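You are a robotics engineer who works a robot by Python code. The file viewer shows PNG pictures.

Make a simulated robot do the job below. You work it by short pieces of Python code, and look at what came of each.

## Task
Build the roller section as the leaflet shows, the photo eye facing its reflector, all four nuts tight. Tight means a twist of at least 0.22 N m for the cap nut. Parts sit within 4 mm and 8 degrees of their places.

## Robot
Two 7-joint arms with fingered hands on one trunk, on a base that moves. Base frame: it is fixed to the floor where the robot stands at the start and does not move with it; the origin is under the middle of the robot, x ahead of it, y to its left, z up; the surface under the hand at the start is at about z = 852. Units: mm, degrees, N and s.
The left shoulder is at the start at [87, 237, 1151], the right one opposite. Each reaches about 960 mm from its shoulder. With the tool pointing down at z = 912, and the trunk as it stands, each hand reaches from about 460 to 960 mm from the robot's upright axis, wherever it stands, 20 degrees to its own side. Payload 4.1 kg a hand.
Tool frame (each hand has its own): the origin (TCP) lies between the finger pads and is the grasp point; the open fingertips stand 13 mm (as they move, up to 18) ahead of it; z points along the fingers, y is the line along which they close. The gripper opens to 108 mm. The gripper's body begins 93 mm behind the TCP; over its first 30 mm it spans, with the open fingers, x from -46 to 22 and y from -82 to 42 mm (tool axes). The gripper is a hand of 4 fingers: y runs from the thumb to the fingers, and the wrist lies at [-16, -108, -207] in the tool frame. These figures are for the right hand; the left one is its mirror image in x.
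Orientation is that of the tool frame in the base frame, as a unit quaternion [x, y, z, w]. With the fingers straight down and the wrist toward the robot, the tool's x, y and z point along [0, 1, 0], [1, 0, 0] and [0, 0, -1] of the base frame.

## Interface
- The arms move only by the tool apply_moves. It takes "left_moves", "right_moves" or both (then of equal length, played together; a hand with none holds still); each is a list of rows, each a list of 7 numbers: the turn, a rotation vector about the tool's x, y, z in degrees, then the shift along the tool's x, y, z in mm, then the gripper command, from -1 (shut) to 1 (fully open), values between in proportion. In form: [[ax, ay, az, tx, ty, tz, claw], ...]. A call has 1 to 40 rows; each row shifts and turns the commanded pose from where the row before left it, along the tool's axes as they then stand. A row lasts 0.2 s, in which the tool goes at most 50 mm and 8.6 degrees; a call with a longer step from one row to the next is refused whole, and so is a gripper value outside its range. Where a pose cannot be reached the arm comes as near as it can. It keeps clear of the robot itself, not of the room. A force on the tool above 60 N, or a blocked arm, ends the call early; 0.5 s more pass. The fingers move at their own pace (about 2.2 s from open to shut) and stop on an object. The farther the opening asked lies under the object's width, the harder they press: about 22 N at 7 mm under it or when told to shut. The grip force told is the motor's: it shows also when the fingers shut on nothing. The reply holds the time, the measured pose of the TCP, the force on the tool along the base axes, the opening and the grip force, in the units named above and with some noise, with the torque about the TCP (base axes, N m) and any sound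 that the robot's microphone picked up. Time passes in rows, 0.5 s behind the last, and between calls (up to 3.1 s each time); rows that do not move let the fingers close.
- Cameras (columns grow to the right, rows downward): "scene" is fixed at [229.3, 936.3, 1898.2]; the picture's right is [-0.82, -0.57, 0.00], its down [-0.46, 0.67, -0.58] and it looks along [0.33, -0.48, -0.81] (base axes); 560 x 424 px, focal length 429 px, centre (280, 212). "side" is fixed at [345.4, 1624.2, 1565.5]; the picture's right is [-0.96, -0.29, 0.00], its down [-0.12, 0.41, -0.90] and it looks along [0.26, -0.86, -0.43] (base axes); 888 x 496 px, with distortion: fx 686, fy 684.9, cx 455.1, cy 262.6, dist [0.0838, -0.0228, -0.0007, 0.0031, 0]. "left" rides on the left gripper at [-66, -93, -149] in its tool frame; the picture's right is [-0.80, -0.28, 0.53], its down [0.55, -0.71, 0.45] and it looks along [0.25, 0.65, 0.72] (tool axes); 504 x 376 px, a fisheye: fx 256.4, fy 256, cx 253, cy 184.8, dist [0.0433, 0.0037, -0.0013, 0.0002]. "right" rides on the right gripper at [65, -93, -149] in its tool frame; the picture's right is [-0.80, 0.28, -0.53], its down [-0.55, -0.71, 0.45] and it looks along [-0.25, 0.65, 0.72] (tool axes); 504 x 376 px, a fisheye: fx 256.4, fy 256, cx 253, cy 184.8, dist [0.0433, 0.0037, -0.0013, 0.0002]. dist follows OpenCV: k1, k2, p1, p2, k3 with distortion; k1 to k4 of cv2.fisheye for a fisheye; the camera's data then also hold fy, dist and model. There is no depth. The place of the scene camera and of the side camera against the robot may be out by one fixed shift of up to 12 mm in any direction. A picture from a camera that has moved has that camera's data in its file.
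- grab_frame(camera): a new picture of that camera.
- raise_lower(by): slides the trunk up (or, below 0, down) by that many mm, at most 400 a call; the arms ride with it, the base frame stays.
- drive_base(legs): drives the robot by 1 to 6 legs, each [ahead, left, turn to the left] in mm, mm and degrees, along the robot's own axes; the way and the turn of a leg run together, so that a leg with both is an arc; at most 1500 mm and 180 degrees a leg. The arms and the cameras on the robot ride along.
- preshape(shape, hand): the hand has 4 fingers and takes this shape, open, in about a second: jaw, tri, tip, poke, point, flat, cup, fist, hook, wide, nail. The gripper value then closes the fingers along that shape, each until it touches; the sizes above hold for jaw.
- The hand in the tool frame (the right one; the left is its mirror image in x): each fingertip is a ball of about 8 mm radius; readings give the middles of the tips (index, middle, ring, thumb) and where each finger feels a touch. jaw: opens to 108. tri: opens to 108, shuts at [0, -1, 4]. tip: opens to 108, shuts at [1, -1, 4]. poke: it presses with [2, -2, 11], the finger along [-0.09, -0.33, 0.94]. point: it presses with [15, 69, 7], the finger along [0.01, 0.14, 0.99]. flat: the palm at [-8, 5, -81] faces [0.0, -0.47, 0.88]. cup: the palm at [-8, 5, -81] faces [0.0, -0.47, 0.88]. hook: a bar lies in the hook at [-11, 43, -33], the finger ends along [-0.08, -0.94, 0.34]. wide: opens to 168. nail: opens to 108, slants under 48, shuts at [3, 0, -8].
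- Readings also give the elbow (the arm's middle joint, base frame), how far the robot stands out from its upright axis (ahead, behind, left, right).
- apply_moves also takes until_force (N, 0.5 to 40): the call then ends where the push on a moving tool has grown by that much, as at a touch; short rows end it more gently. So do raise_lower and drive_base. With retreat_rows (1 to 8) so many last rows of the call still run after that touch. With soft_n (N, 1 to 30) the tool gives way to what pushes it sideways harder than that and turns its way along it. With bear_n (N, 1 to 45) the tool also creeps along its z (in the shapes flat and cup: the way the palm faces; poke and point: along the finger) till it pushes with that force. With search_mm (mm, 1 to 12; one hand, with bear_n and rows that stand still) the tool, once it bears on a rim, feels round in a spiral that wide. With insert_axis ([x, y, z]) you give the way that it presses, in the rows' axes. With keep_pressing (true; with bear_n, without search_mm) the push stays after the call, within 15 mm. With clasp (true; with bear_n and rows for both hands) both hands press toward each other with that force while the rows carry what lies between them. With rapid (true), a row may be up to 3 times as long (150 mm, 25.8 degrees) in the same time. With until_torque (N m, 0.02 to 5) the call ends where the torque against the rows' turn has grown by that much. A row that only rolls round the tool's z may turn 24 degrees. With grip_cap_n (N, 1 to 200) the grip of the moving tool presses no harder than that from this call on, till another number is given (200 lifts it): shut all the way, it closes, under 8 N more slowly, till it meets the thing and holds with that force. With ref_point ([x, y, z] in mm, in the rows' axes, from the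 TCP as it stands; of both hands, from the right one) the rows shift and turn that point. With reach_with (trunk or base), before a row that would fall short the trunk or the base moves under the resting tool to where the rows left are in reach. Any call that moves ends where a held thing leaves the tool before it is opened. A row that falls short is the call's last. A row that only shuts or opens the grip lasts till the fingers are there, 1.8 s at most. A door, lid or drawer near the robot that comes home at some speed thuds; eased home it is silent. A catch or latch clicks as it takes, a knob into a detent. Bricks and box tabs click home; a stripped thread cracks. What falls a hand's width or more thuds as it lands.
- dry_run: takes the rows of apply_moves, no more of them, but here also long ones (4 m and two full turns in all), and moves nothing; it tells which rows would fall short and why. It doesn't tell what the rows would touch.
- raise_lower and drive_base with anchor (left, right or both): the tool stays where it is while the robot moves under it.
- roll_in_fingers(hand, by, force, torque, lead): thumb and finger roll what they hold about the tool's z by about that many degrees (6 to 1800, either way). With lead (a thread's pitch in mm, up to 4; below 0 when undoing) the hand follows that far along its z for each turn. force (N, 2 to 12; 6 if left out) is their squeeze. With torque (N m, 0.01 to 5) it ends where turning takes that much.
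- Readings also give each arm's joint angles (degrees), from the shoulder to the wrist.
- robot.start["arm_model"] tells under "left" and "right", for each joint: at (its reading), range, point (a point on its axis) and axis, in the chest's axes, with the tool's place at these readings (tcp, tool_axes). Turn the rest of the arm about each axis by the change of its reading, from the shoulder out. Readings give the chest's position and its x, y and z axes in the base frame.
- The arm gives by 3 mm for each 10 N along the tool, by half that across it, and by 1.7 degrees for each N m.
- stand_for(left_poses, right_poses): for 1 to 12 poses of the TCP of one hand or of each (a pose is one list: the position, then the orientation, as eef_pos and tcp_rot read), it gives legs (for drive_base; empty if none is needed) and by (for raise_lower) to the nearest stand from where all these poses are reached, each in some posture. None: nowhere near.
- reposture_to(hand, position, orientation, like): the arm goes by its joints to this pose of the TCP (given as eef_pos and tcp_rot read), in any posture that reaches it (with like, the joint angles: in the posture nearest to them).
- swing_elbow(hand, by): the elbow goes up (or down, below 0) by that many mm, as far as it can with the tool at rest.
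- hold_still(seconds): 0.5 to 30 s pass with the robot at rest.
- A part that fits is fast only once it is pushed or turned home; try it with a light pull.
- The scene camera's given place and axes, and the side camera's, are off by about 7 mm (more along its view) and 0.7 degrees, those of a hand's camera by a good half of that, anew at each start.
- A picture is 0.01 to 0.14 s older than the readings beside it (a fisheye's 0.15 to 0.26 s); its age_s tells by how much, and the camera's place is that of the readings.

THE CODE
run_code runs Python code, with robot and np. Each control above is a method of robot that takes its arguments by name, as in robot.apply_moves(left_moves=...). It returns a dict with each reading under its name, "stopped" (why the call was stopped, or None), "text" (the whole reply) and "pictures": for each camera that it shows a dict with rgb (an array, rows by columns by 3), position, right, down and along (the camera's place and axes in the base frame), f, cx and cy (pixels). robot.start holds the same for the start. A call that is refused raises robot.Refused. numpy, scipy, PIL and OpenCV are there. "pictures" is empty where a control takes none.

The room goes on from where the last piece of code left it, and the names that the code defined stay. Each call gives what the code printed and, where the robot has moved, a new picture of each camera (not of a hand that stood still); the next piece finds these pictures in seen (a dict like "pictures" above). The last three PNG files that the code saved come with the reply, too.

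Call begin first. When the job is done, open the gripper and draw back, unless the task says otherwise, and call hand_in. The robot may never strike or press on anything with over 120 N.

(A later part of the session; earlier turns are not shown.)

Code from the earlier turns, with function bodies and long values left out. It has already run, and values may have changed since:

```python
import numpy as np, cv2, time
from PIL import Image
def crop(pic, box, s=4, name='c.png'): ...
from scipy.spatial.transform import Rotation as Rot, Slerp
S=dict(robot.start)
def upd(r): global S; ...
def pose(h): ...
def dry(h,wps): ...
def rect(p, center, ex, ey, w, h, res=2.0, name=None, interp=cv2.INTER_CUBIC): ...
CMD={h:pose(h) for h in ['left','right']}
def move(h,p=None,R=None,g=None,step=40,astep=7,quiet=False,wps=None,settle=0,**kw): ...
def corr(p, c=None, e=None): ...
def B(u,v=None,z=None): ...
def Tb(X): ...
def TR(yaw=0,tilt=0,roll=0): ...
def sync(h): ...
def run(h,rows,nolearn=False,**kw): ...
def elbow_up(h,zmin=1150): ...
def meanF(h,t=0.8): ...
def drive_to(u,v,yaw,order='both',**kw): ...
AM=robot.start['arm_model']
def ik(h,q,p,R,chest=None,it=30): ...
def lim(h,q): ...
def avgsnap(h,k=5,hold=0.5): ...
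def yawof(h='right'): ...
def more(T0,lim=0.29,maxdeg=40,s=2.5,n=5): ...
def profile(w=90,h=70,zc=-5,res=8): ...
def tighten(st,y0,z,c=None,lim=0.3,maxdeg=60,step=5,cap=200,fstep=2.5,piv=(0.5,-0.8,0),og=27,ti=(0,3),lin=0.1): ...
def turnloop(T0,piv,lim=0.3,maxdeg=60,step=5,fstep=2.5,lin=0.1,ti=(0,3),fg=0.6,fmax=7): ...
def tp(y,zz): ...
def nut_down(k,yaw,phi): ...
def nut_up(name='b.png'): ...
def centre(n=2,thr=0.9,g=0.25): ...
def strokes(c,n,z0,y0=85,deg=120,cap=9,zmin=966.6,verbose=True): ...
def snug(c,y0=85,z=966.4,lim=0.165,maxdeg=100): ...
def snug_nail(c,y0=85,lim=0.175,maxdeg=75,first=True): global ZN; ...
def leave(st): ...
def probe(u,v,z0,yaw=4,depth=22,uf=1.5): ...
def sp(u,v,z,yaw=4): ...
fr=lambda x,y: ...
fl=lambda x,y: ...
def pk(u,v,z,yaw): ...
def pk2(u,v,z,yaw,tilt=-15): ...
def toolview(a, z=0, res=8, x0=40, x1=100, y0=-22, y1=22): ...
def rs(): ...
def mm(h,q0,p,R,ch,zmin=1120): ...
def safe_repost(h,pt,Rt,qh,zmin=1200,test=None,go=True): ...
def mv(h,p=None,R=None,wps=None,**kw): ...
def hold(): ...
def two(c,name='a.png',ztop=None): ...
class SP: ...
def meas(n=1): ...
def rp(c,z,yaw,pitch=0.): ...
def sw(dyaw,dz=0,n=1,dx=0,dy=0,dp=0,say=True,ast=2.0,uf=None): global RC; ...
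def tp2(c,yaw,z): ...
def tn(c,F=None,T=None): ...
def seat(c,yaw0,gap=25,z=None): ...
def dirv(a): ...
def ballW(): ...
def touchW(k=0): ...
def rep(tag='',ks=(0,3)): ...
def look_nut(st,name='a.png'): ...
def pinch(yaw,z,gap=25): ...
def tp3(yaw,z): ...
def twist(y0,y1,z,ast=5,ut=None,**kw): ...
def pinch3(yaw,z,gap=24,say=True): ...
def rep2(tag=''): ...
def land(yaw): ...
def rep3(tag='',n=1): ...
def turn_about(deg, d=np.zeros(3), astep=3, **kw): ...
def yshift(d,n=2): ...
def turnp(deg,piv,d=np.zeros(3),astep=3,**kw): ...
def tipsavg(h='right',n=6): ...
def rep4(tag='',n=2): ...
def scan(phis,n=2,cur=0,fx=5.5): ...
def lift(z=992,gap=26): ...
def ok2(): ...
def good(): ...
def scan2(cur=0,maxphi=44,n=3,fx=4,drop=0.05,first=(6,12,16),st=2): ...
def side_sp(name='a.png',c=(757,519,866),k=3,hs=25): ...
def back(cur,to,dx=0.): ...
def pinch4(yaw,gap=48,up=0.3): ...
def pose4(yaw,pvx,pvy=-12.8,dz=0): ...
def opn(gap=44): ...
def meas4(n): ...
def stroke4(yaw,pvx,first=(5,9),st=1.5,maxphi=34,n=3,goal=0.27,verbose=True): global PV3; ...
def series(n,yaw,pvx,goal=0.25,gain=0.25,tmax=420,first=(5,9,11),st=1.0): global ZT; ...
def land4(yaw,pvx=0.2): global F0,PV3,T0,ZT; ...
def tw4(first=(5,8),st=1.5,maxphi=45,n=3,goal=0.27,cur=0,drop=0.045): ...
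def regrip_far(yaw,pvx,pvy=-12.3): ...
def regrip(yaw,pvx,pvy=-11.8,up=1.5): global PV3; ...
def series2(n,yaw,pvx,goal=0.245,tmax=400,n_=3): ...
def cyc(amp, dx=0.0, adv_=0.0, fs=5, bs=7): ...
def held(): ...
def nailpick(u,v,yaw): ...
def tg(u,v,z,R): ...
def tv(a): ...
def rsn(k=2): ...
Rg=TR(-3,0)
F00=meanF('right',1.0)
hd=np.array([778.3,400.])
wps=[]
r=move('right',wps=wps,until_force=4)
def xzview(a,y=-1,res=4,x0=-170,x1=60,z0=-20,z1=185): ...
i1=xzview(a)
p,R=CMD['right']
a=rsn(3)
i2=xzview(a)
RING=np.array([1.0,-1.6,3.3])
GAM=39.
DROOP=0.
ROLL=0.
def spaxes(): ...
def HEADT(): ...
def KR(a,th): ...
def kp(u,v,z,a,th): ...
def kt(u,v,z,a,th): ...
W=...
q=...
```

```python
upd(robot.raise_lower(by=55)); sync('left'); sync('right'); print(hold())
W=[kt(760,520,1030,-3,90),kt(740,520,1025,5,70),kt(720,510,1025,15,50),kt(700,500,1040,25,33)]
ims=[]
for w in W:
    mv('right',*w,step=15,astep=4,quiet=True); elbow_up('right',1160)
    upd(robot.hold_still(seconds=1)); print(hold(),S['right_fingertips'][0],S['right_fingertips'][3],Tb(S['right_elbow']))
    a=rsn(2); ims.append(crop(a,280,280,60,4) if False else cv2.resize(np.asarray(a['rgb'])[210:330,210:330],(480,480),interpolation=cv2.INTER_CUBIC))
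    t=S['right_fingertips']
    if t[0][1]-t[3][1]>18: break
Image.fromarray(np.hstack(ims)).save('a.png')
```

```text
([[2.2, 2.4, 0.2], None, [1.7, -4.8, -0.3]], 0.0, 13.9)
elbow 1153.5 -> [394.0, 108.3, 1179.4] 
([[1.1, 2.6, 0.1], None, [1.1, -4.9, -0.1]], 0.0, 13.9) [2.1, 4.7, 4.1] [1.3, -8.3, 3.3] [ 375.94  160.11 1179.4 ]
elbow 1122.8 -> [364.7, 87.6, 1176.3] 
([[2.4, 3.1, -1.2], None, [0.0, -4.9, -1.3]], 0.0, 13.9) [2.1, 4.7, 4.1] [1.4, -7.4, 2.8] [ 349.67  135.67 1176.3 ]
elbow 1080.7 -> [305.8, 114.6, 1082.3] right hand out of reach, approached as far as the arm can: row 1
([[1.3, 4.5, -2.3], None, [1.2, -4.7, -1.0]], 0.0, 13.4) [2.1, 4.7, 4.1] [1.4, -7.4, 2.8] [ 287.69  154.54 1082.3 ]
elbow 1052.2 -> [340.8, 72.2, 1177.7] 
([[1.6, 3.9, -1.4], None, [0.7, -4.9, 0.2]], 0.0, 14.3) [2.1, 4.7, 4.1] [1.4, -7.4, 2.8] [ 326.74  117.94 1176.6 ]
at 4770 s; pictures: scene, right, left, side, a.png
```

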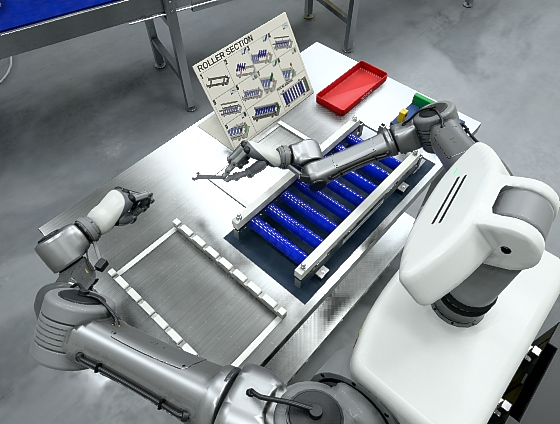

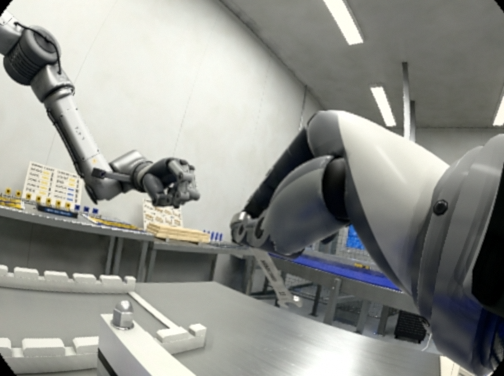

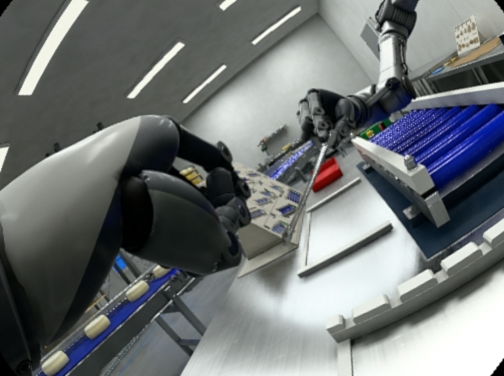

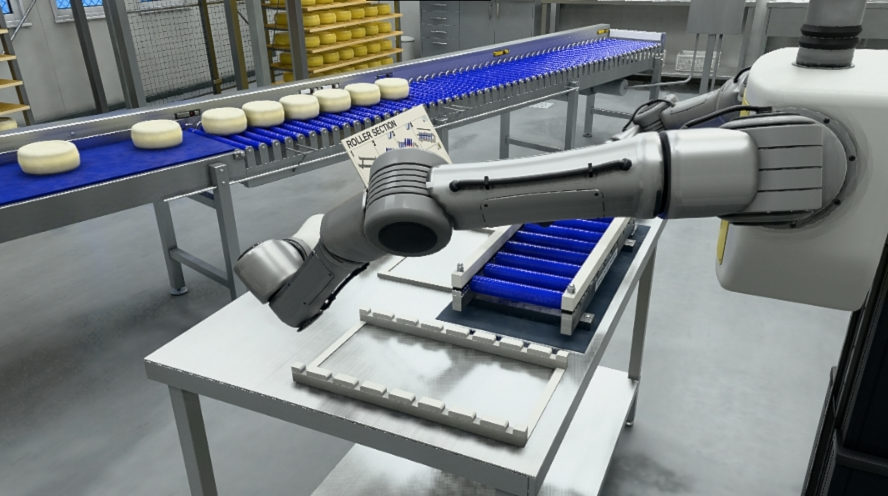

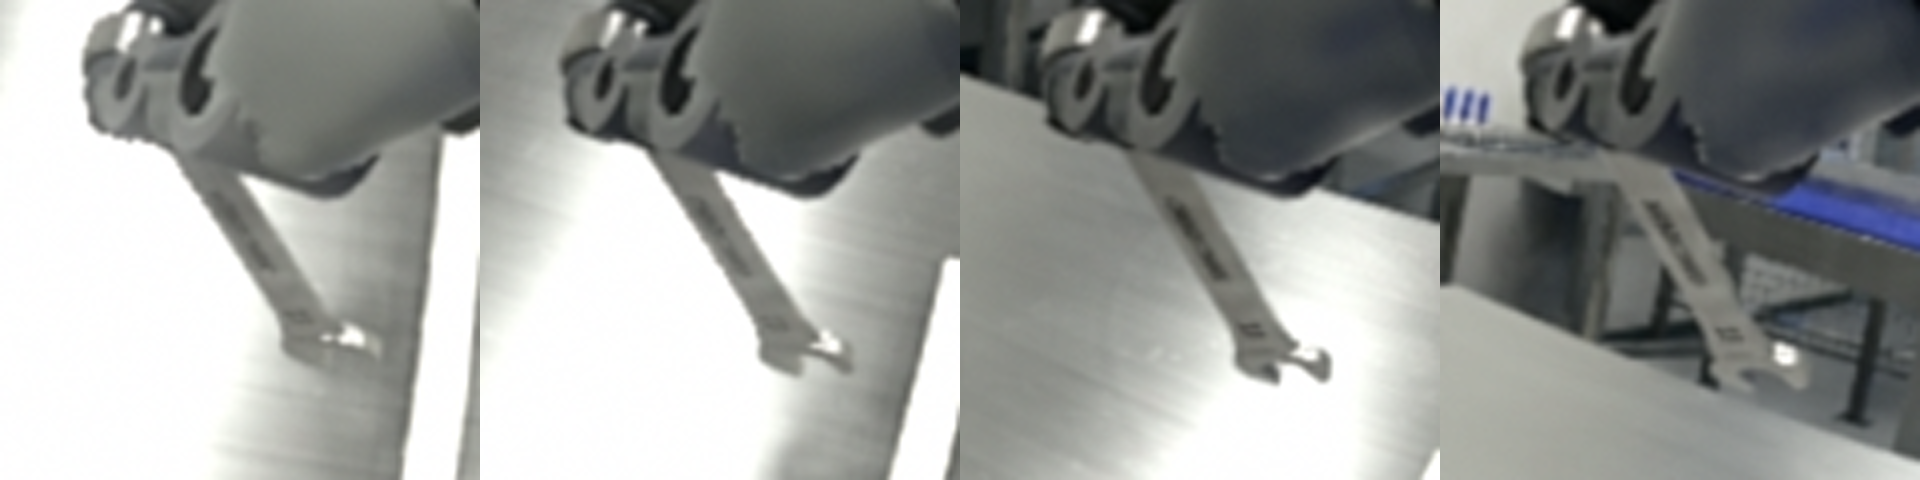

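```python
sync('right'); sync('left')
p,R=CMD['right']; mv('right',p+[0,0,45],R,step=15,quiet=True)
p,R=CMD['left']; mv('left',p+[0,0,25],R,step=15,quiet=True)
drive_to(-50,640,0); print(hold())
c=np.array([628.4,534.5])
def kn(s,l,z,a,th=33):
    # head centre s along the jaw direction and l to its left of the nut
    a_=np.radians(a); return kp(c[0]+s*np.cos(a_)-l*np.sin(a_),c[1]+s*np.sin(a_)+l*np.cos(a_),z,a,th)
mv('right',*kn(-25,0,1005,51.5),step=15,astep=4,quiet=True); elbow_up('right',1150); sync('right')
mv('right',*kn(-25,0,985,51.5),step=8,astep=4)
def lcam(u,v,z,yaw=0,tilt=0,roll=0): R=TR(yaw,tilt,roll); return B(u,v,z)-R.apply([-66,-93,-149]),R
print(dry('left',[(B(720,720,1060),TR(-40,-20)),lcam(622,600,1150),lcam(620,538,1100)]), Tb(lcam(620,538,1100)[0]))
```

```text
base [-51.82 643.76] 0.2 None 
([[2.4, 3.6, -0.3], None, [0.5, -4.7, -0.5]], 0.0, 13.7)
right t=4777.7 pos=[ 562.4  370.7 1065.2] eul=[ 39.02 -56.98  43.45] F=[0.1, -0.6, -0.3] T=[-0.03, 0.06, 0.01] gap=0.0 gf=14.3 elb=[ 255.   57. 1248.] stop=None 
every row is in reach
left fingertips at the last pose, as now bent (base frame): [[795.0, 493.0, 973.0], [781.0, 513.0, 1015.0], [779.0, 530.0, 1021.0], [810.0, 489.0, 991.0]] [713. 604. 951.]
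at 4778 s; pictures: scene, right, left, side
```

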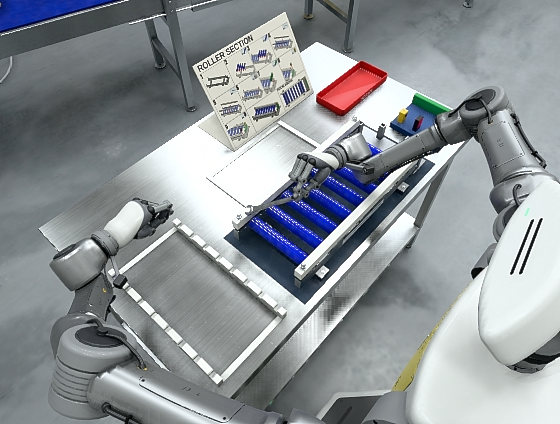

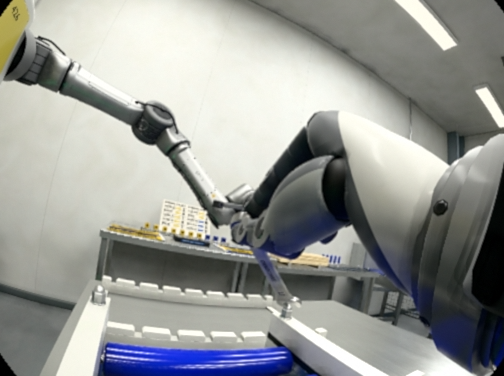

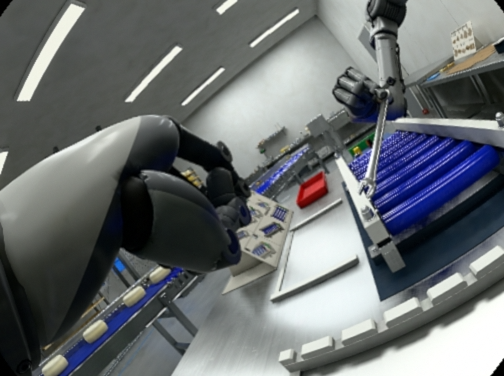

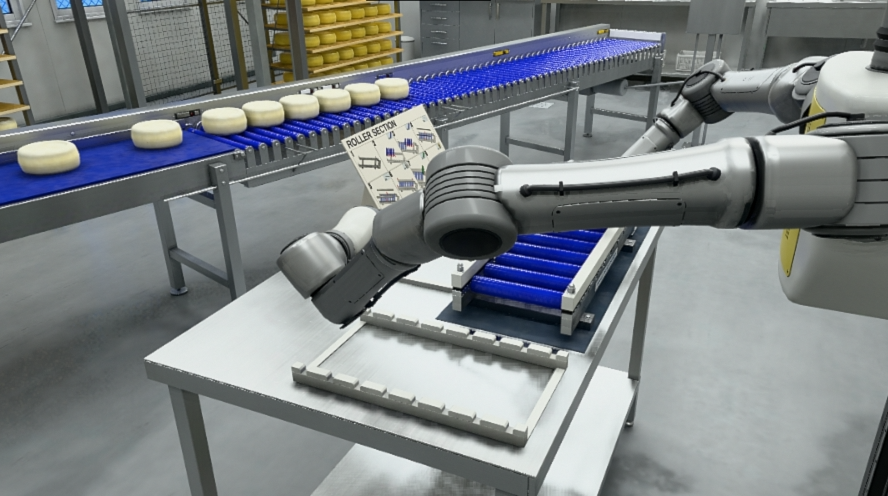

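```python
def spmodel():
    L=[]
    for n in (-2.7,2.7):
        L.append([[6.7,n,10.5],[6.7,n,-3.8],[0,n,-7.6],[-6.7,n,-3.8],[-6.7,n,10.5]])
    hx=np.array([np.sin(np.radians(15)),0,-np.cos(np.radians(15))]); hy=np.array([np.cos(np.radians(15)),0,np.sin(np.radians(15))])
    for s in (-1,1): L.append([hx*d+hy*s*w for d,w in ((14,9),(30,7),(75,5.7),(138,5.7))])
    L.append([hx*148.5+10.3*(hx*np.cos(t)+hy*np.sin(t)) for t in np.linspace(0,2*np.pi,17)])
    return [np.array(l,float) for l in L]
def spworld(tp=None):
    p,R=tp or pose('right'); return [p+R.apply(HEADT()+spaxes().apply(l)) for l in spmodel()]
def nutworld(nrm):
    L=[]
    for z in (953.5,963.5): L.append(np.array([B(c[0]+7.5*np.cos(t),c[1]+7.5*np.sin(t),z) for t in np.radians(nrm+30+60*np.arange(7))]))
    return L
def vview(cam,X,w=60,res=10,lines=(),cols=None):
    # virtual pinhole view of X; picture up = world up (or +u when looking down)
    cc=corr(cam); d=X-cc['position']; D=np.linalg.norm(d); d=d/D
    up=np.array([0,0,1.]) if abs(d[2])<0.85 else B(1,0,0)
    ex=np.cross(d,up); ex/=np.linalg.norm(ex); ey=np.cross(d,ex)
    im=rect(cc,X,ex,ey,w,w,res).copy(); im2=im.copy()
    for k,l in enumerate(lines):
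        v=l-cc['position']; s=D/(v@d); q=np.c_[(v@ex)*s,(v@ey)*s]
        cv2.polylines(im2,[np.round(((q+w/2)*res-.5)*8).astype(np.int32)],False,(cols[k] if cols else (0,255,0)),1,cv2.LINE_AA,3)
    return im,im2
def show(cams,nrm,X=None,w=60,res=9,name='a.png'):
    p,R=pose('right'); Hc=p+R.apply(HEADT()); X=(Hc+B(*c,962))/2 if X is None else X
    sw_=spworld(); nw=nutworld(nrm); cols=[(0,255,0)]*len(sw_)+[(255,0,0)]*2
    o=[vview(k,X,w,res,sw_+nw,cols) for k in cams]
    Image.fromarray(np.vstack([np.hstack([x[0] for x in o]),np.hstack([x[1] for x in o])])).save(name); print('head',Tb(Hc).round(1))
DROOP=3
b1=avgsnap('left',4)
mv('left',wps=[(B(720,720,1060),TR(-40,-20)),lcam(622,600,1150),lcam(625,545,1105)],step=25)
b2=avgsnap('left',4); a=rsn(4)
show([b1,b2,a],21.5)
```

```text
left t=4782.5 pos=[792.5 507.7 957.7] eul=[-0.01  0.16 -7.54] F=[-0.5, -0.2, -1.1] T=[-0.03, -0.01, 0.0] gap=0.1 gf=0.1 elb=[ 512.  836. 1189.] stop=None 
head [610.4 511.1 977.6]
at 4783 s; pictures: scene, left, side, a.png
```

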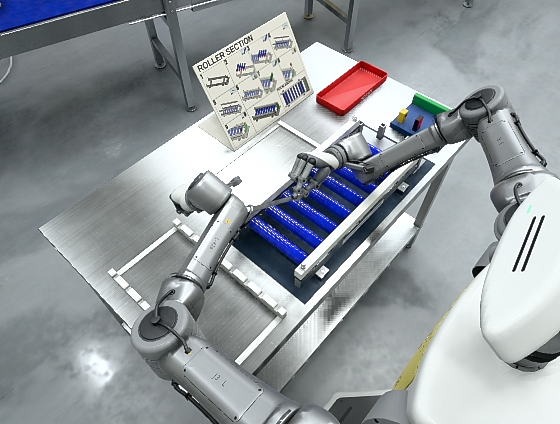

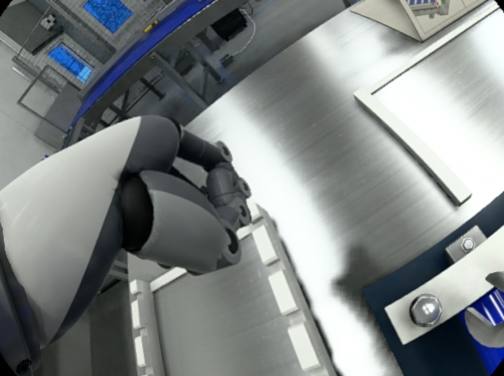

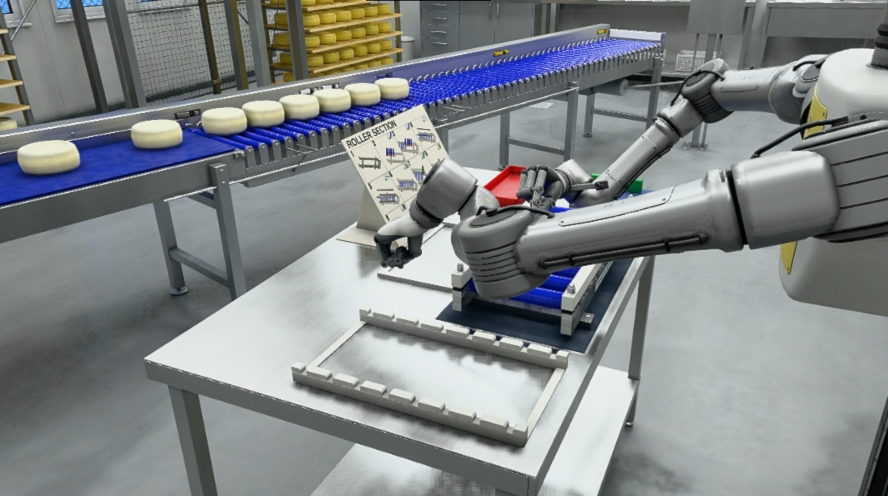

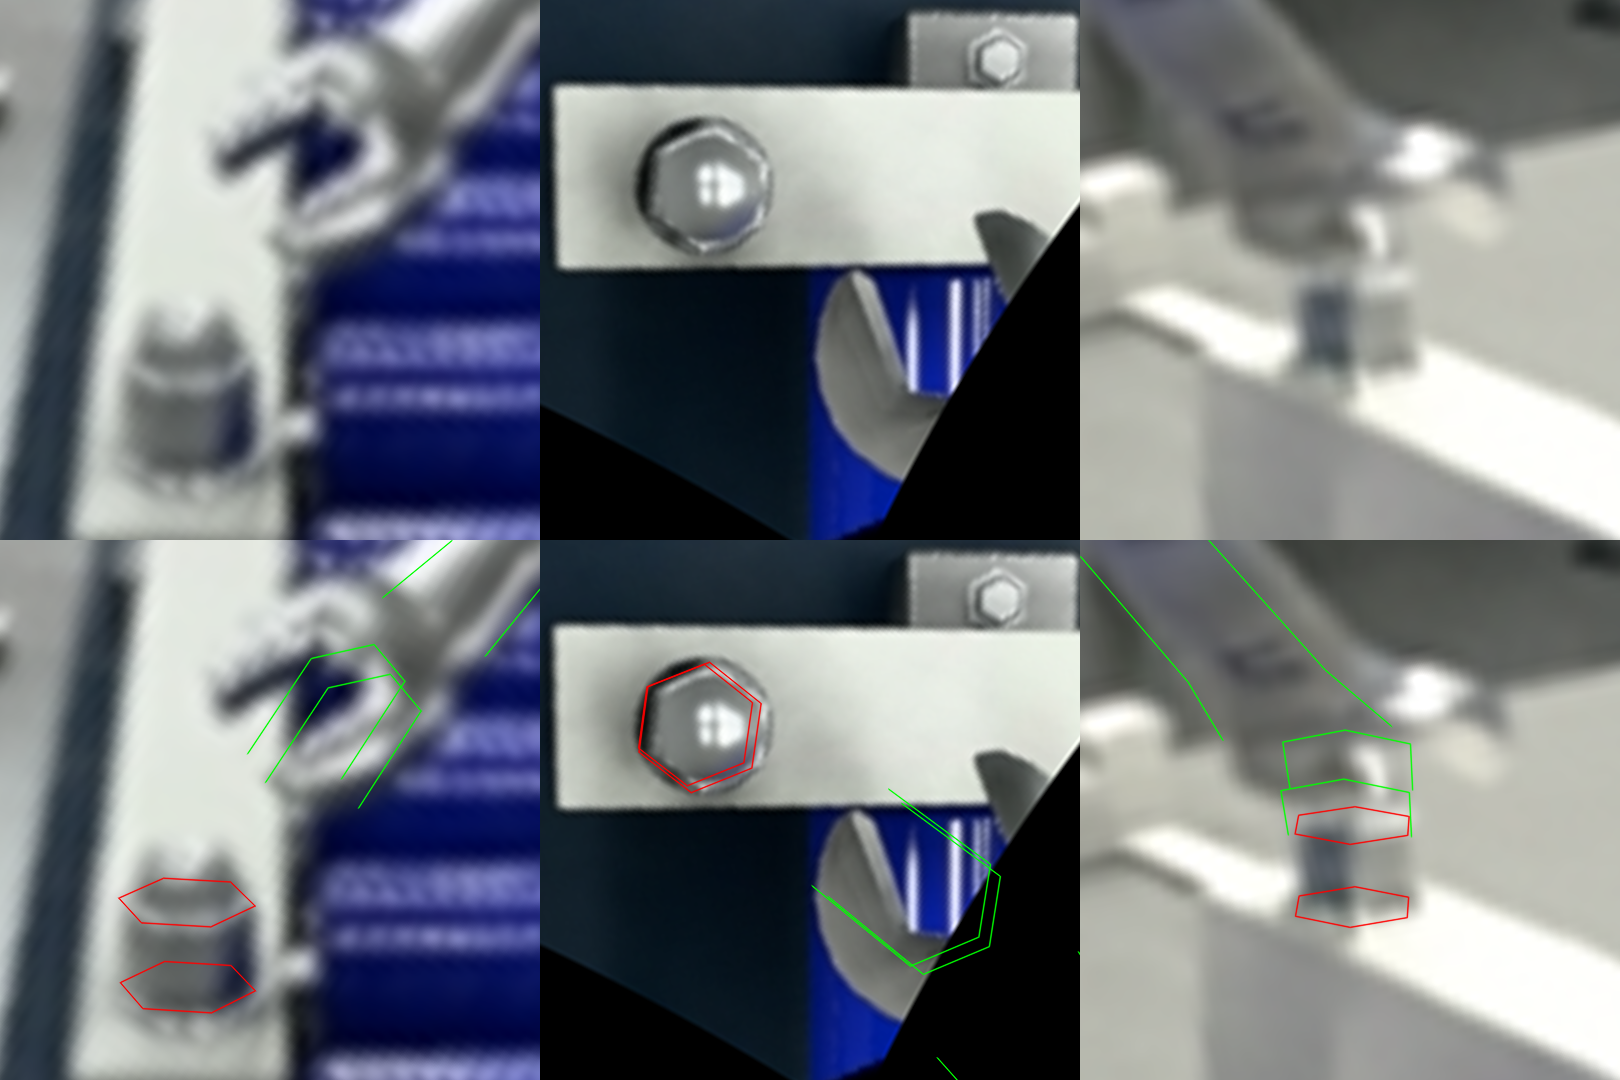

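```python
mv('left',wps=[lcam(622,620,1160),(B(700,740,1050),TR(-30,-15))],step=25,quiet=True)
p,R=CMD['right']; mv('right',p+[0,0,35],R,step=15,quiet=True)
W=[(B(660,480,1100),KR(30,45)),(B(735,500,1085),TR(10,-20)),(B(750,520,1024),TR(5,0))]
for w in W:
    mv('right',*w,step=20,astep=5,quiet=True); elbow_up('right',1130); sync('right')
a0=rsn(2)
for cap in (8,5):
    run('right',[[0,0,0,0,0,0,-1.]]*3,grip_cap_n=cap); upd(robot.hold_still(seconds=3)); print(cap,hold(),S['right_fingertips'][0],S['right_fingertips'][3])
a=rsn(2)
Image.fromarray(np.hstack([xzview(a0),xzview(a)])).save('a.png')
```

```text
8 ([[2.4, 3.1, 0.5], None, [1.0, -4.3, -0.2]], 0.0, 7.9) [2.1, 5.1, 3.7] [1.2, -7.3, 2.9]
5 ([[1.5, 2.6, 0.8], None, [0.6, -5.2, -1.2]], 0.0, 5.1) [2.3, 4.6, 5.1] [1.4, -9.6, 3.5]
at 4802 s; pictures: scene, right, left, side, a.png
```

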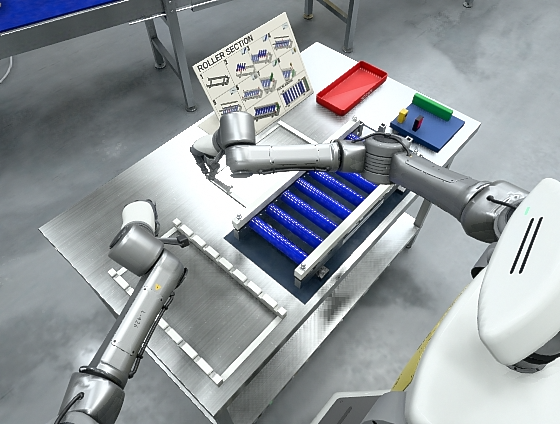

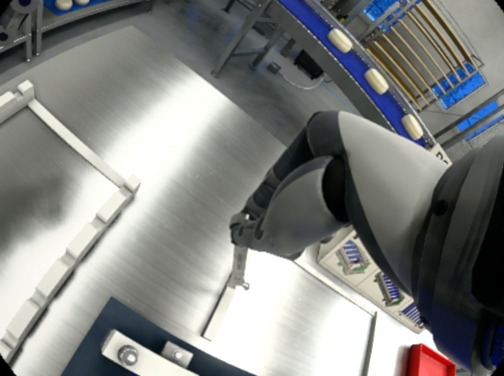

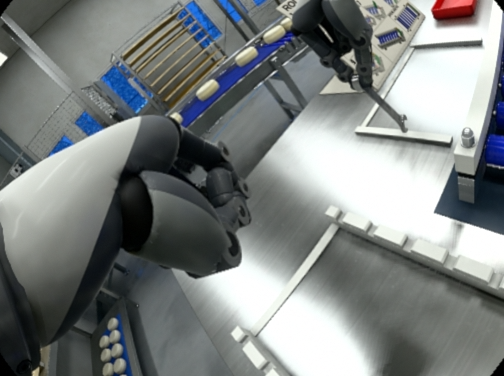

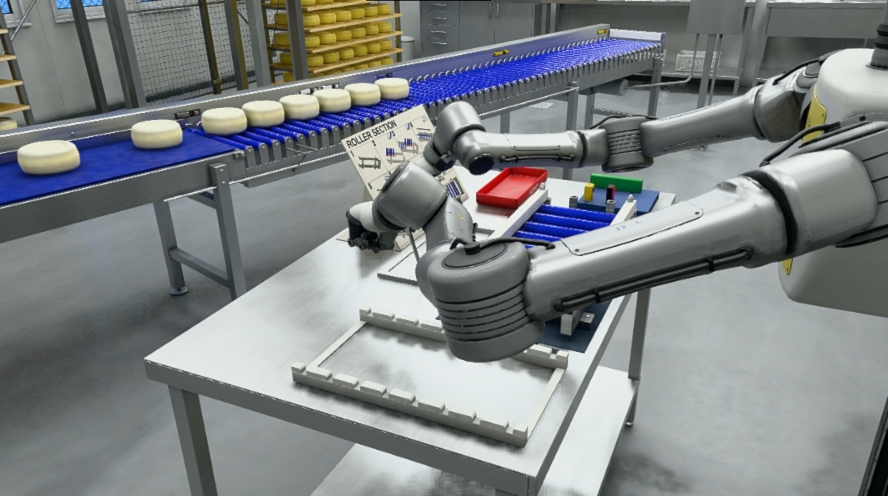

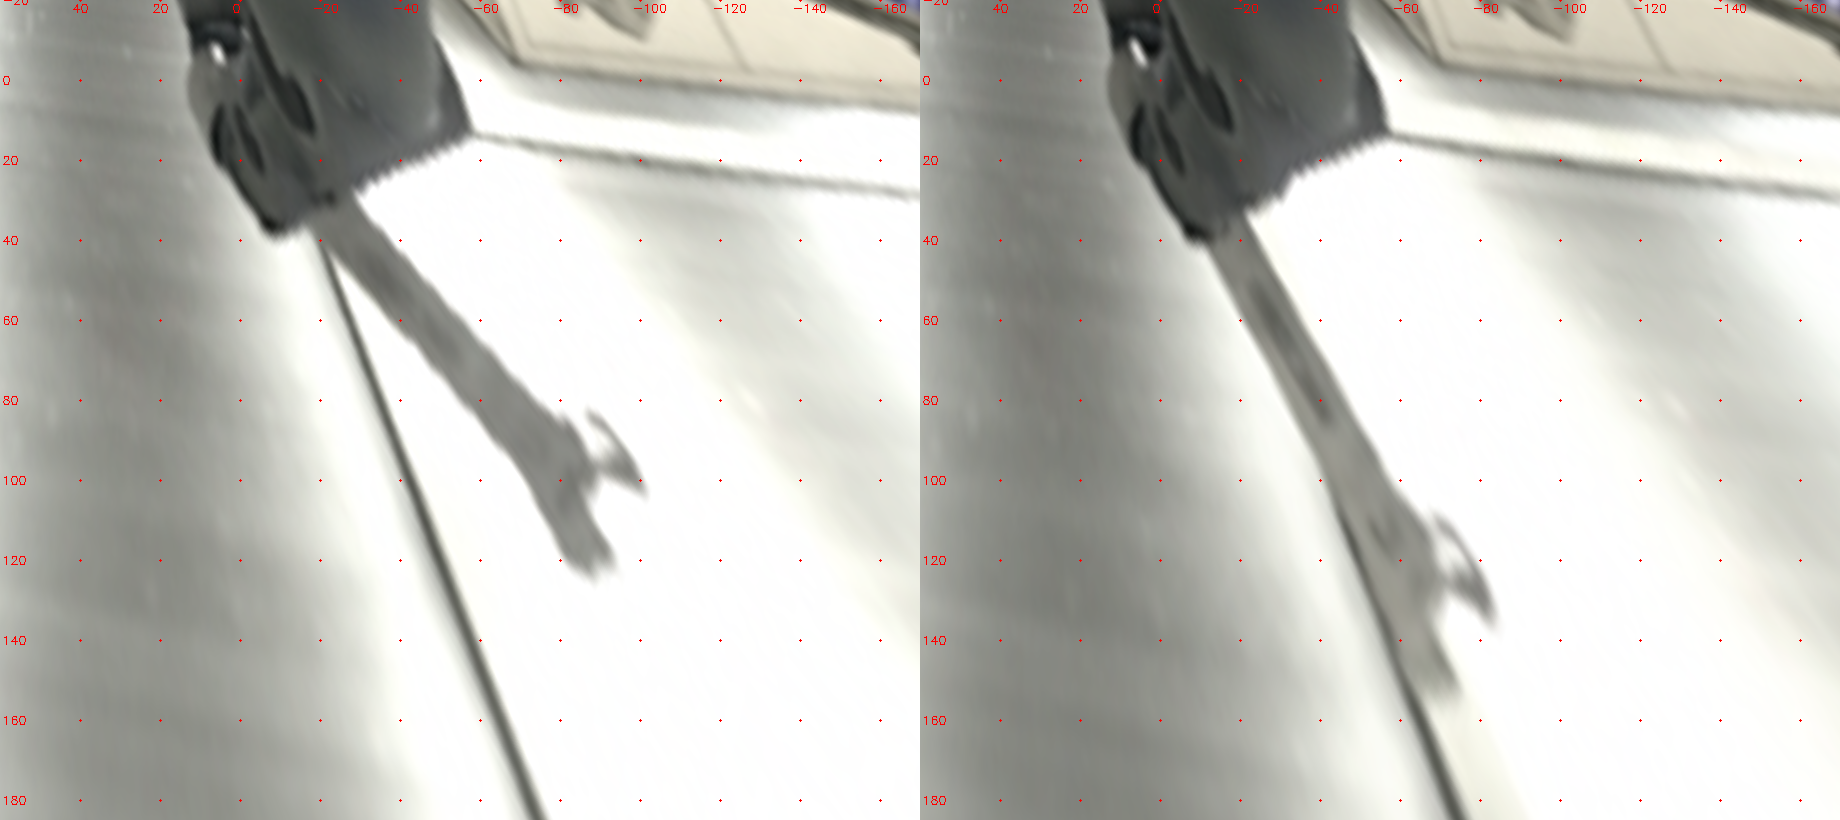

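```python
mv('right',B(750,540,1024),TR(5,0,-25),step=8,astep=3,quiet=True); upd(robot.hold_still(seconds=5))
a0=rsn(2)
run('right',[[0,0,0,0,0,0,-1.]]*3,grip_cap_n=17); upd(robot.hold_still(seconds=2)); print(hold(),S['right_fingertips'][0],S['right_fingertips'][3])
mv('right',B(750,530,1030),TR(5,0,0),step=8,astep=4,quiet=True)
a=rsn(2); print(hold())
Image.fromarray(np.hstack([xzview(a0),xzview(a)])).save('a.png')
```

```text
([[1.1, 4.2, -0.1], None, [0.7, -2.9, -1.7]], 0.0, 17.0) [2.3, 3.9, 4.7] [0.6, -5.5, 2.7]
([[1.0, 3.9, 0.6], None, [0.6, -2.9, -1.9]], 0.0, 17.1)
at 4814 s; pictures: scene, right, side, a.png
```

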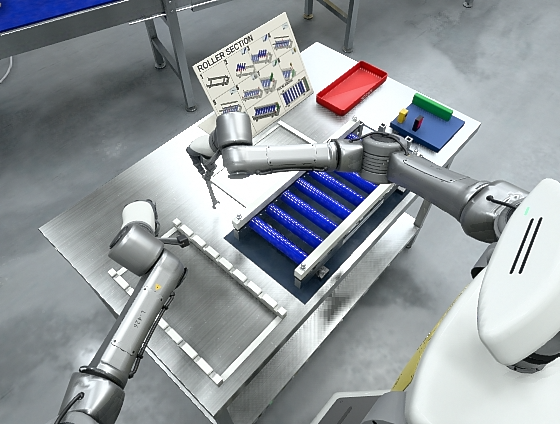

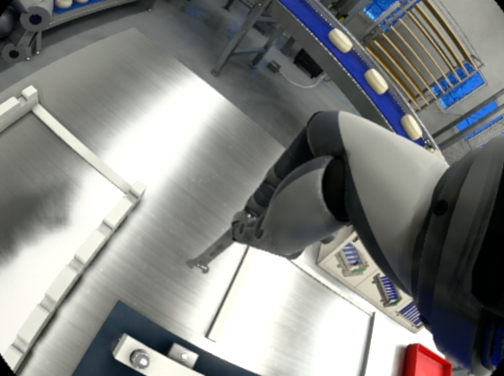

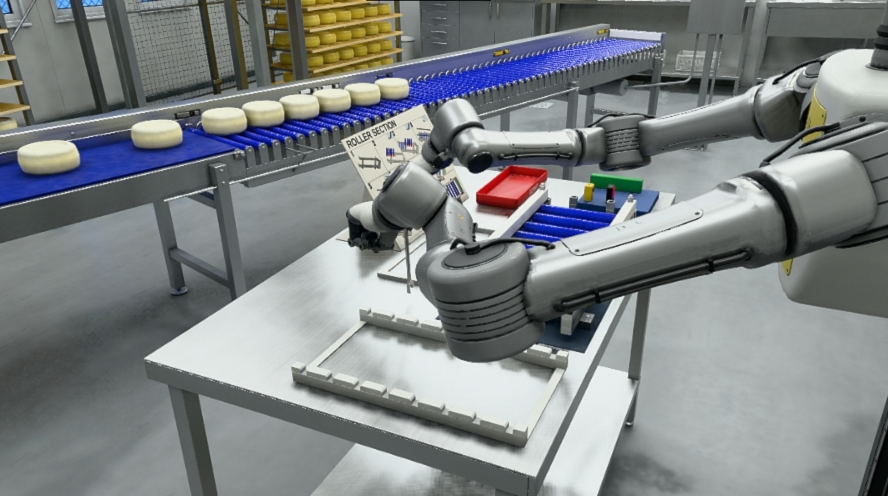

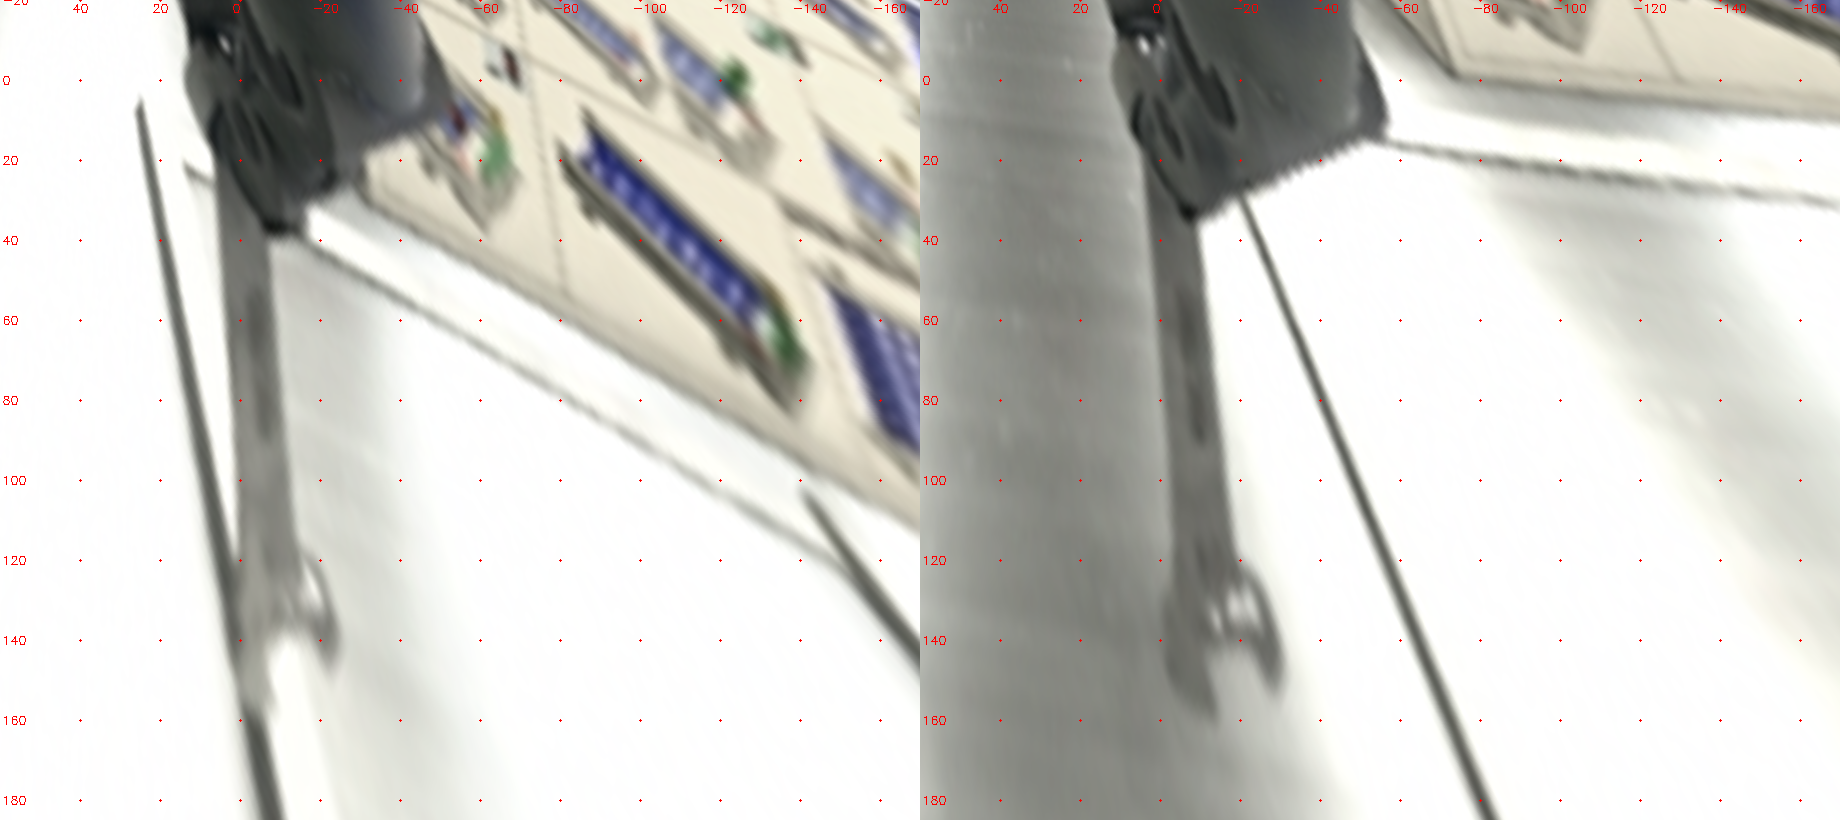

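```python
GAM=21.; DROOP=2.; ROLL=0.
def HEADT(): return RING+spaxes().apply([148.5*np.sin(np.radians(15)),0,148.5*np.cos(np.radians(15))])
def spmodel():
    L=[]
    for n in (-2.7,2.7):
        L.append([[6.7,n,10.5],[6.7,n,-3.8],[0,n,-7.6],[-6.7,n,-3.8],[-6.7,n,10.5]])
    hx=np.array([-np.sin(np.radians(15)),0,-np.cos(np.radians(15))]); hy=np.array([np.cos(np.radians(15)),0,-np.sin(np.radians(15))])
    for s in (-1,1): L.append([hx*d+hy*s*w for d,w in ((14,9),(30,7),(75,5.7),(138,5.7))])
    L.append([hx*148.5+10.3*(hx*np.cos(t)+hy*np.sin(t)) for t in np.linspace(0,2*np.pi,17)])
    return [np.array(l,float) for l in L]
W=[kt(730,500,1060,15,60),kt(690,470,1085,30,35),kn(-25,0,1005,51.5)]
for w in W:
    mv('right',*w,step=20,astep=5,quiet=True); elbow_up('right',1130); sync('right')
mv('right',*kn(-15,0,985,51.5),step=8,astep=4); print(hold())
mv('left',B(c[0]+130,c[1]+95,1000),TR(-75,-40),step=20,quiet=True)
b1=avgsnap('left',4)
mv('left',wps=[(B(720,720,1060),TR(-40,-20)),lcam(615,590,1150),lcam(600,515,1115)],step=25)
b2=avgsnap('left',4); a=rsn(4)
show([b1,b2,a],21.5)
```

```text
elbow 1099.7 -> [307.2, 126.6, 1146.5] 
elbow 1105.5 -> [257.1, 98.1, 1145.7] 
right t=4825.6 pos=[ 623.4  320.1 1067.3] eul=[ 21.31 -59.02  43.34] F=[0.1, -0.4, -0.6] T=[-0.05, 0.03, 0.02] gap=0.0 gf=17.0 elb=[ 224.   48. 1226.] stop=None 
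([[1.9, 4.0, -1.0], None, [1.9, -2.9, 0.5]], 0.0, 17.0)
left t=4832.8 pos=[765.8 483.3 966.5] eul=[ 0.09 -0.08 -7.7 ] F=[-0.3, -0.1, 0.6] T=[-0.02, 0.0, 0.0] gap=0.1 gf=0.0 elb=[ 513.  824. 1188.] stop=None 
head [618.6 521.3 986. ]
at 4833 s; pictures: scene, right, left, side, a.png
```

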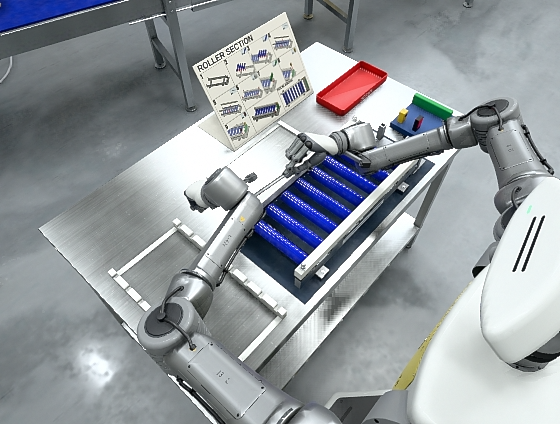

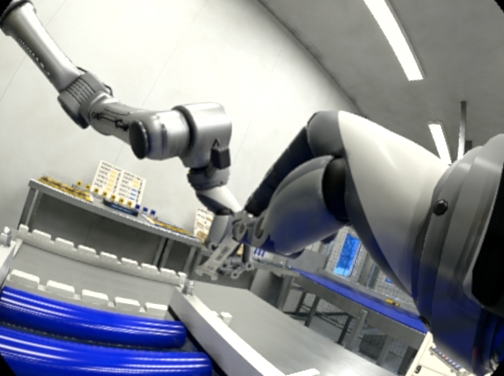

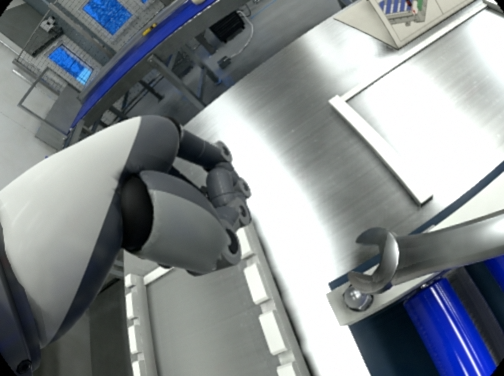

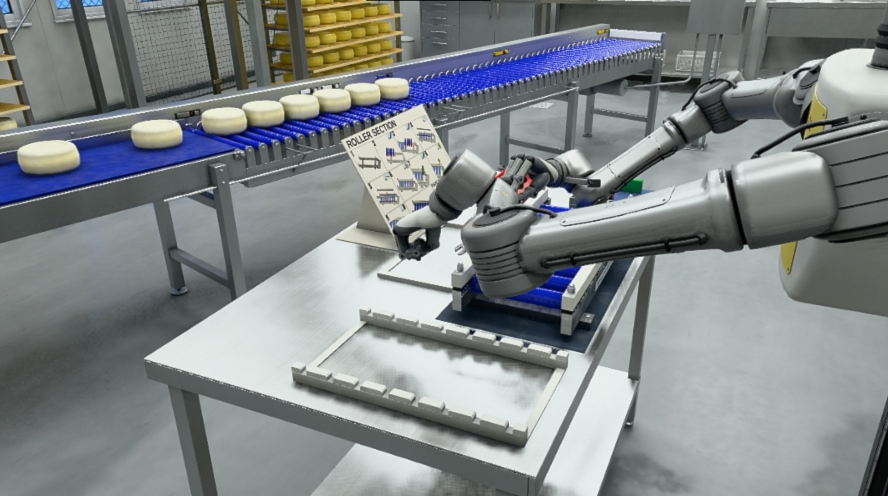

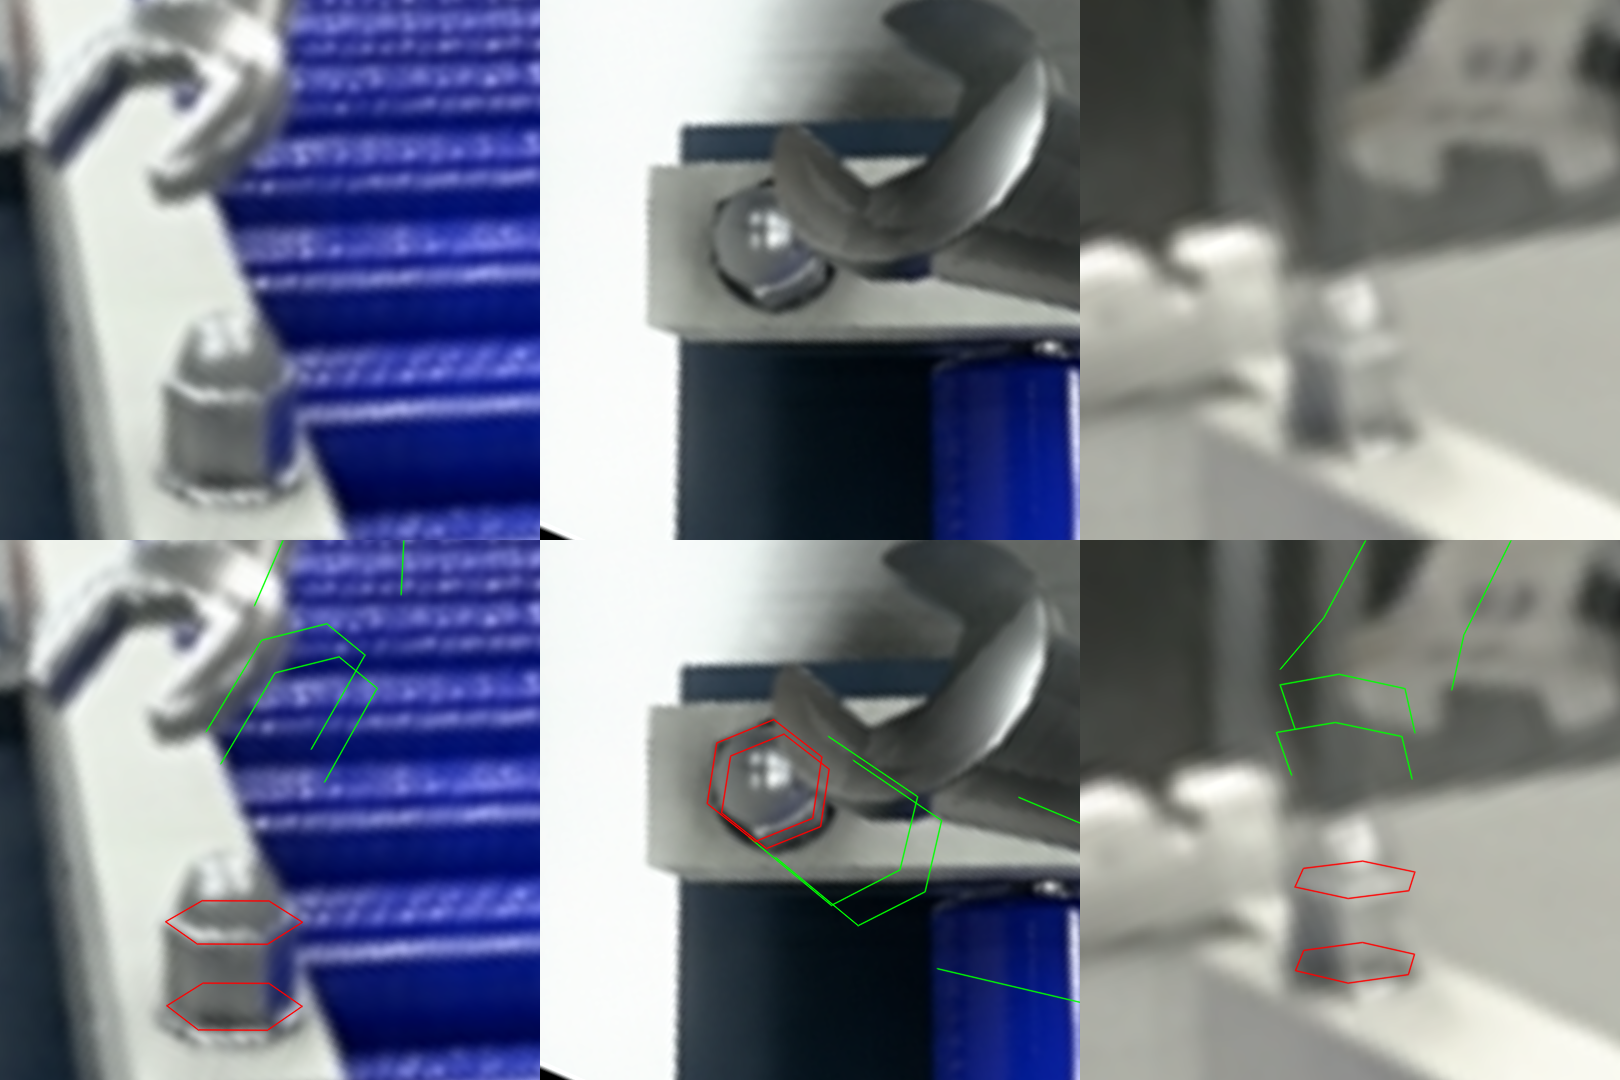

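```python
GAM=27.3; DROOP=0.2
p,R=pose('right'); show([b1,b2,a],21.5,X=p+R.apply(HEADT())-[0,0,6])
```

```text
head [634.4 515.4 988.1]
at 4833 s; pictures: a.png
```

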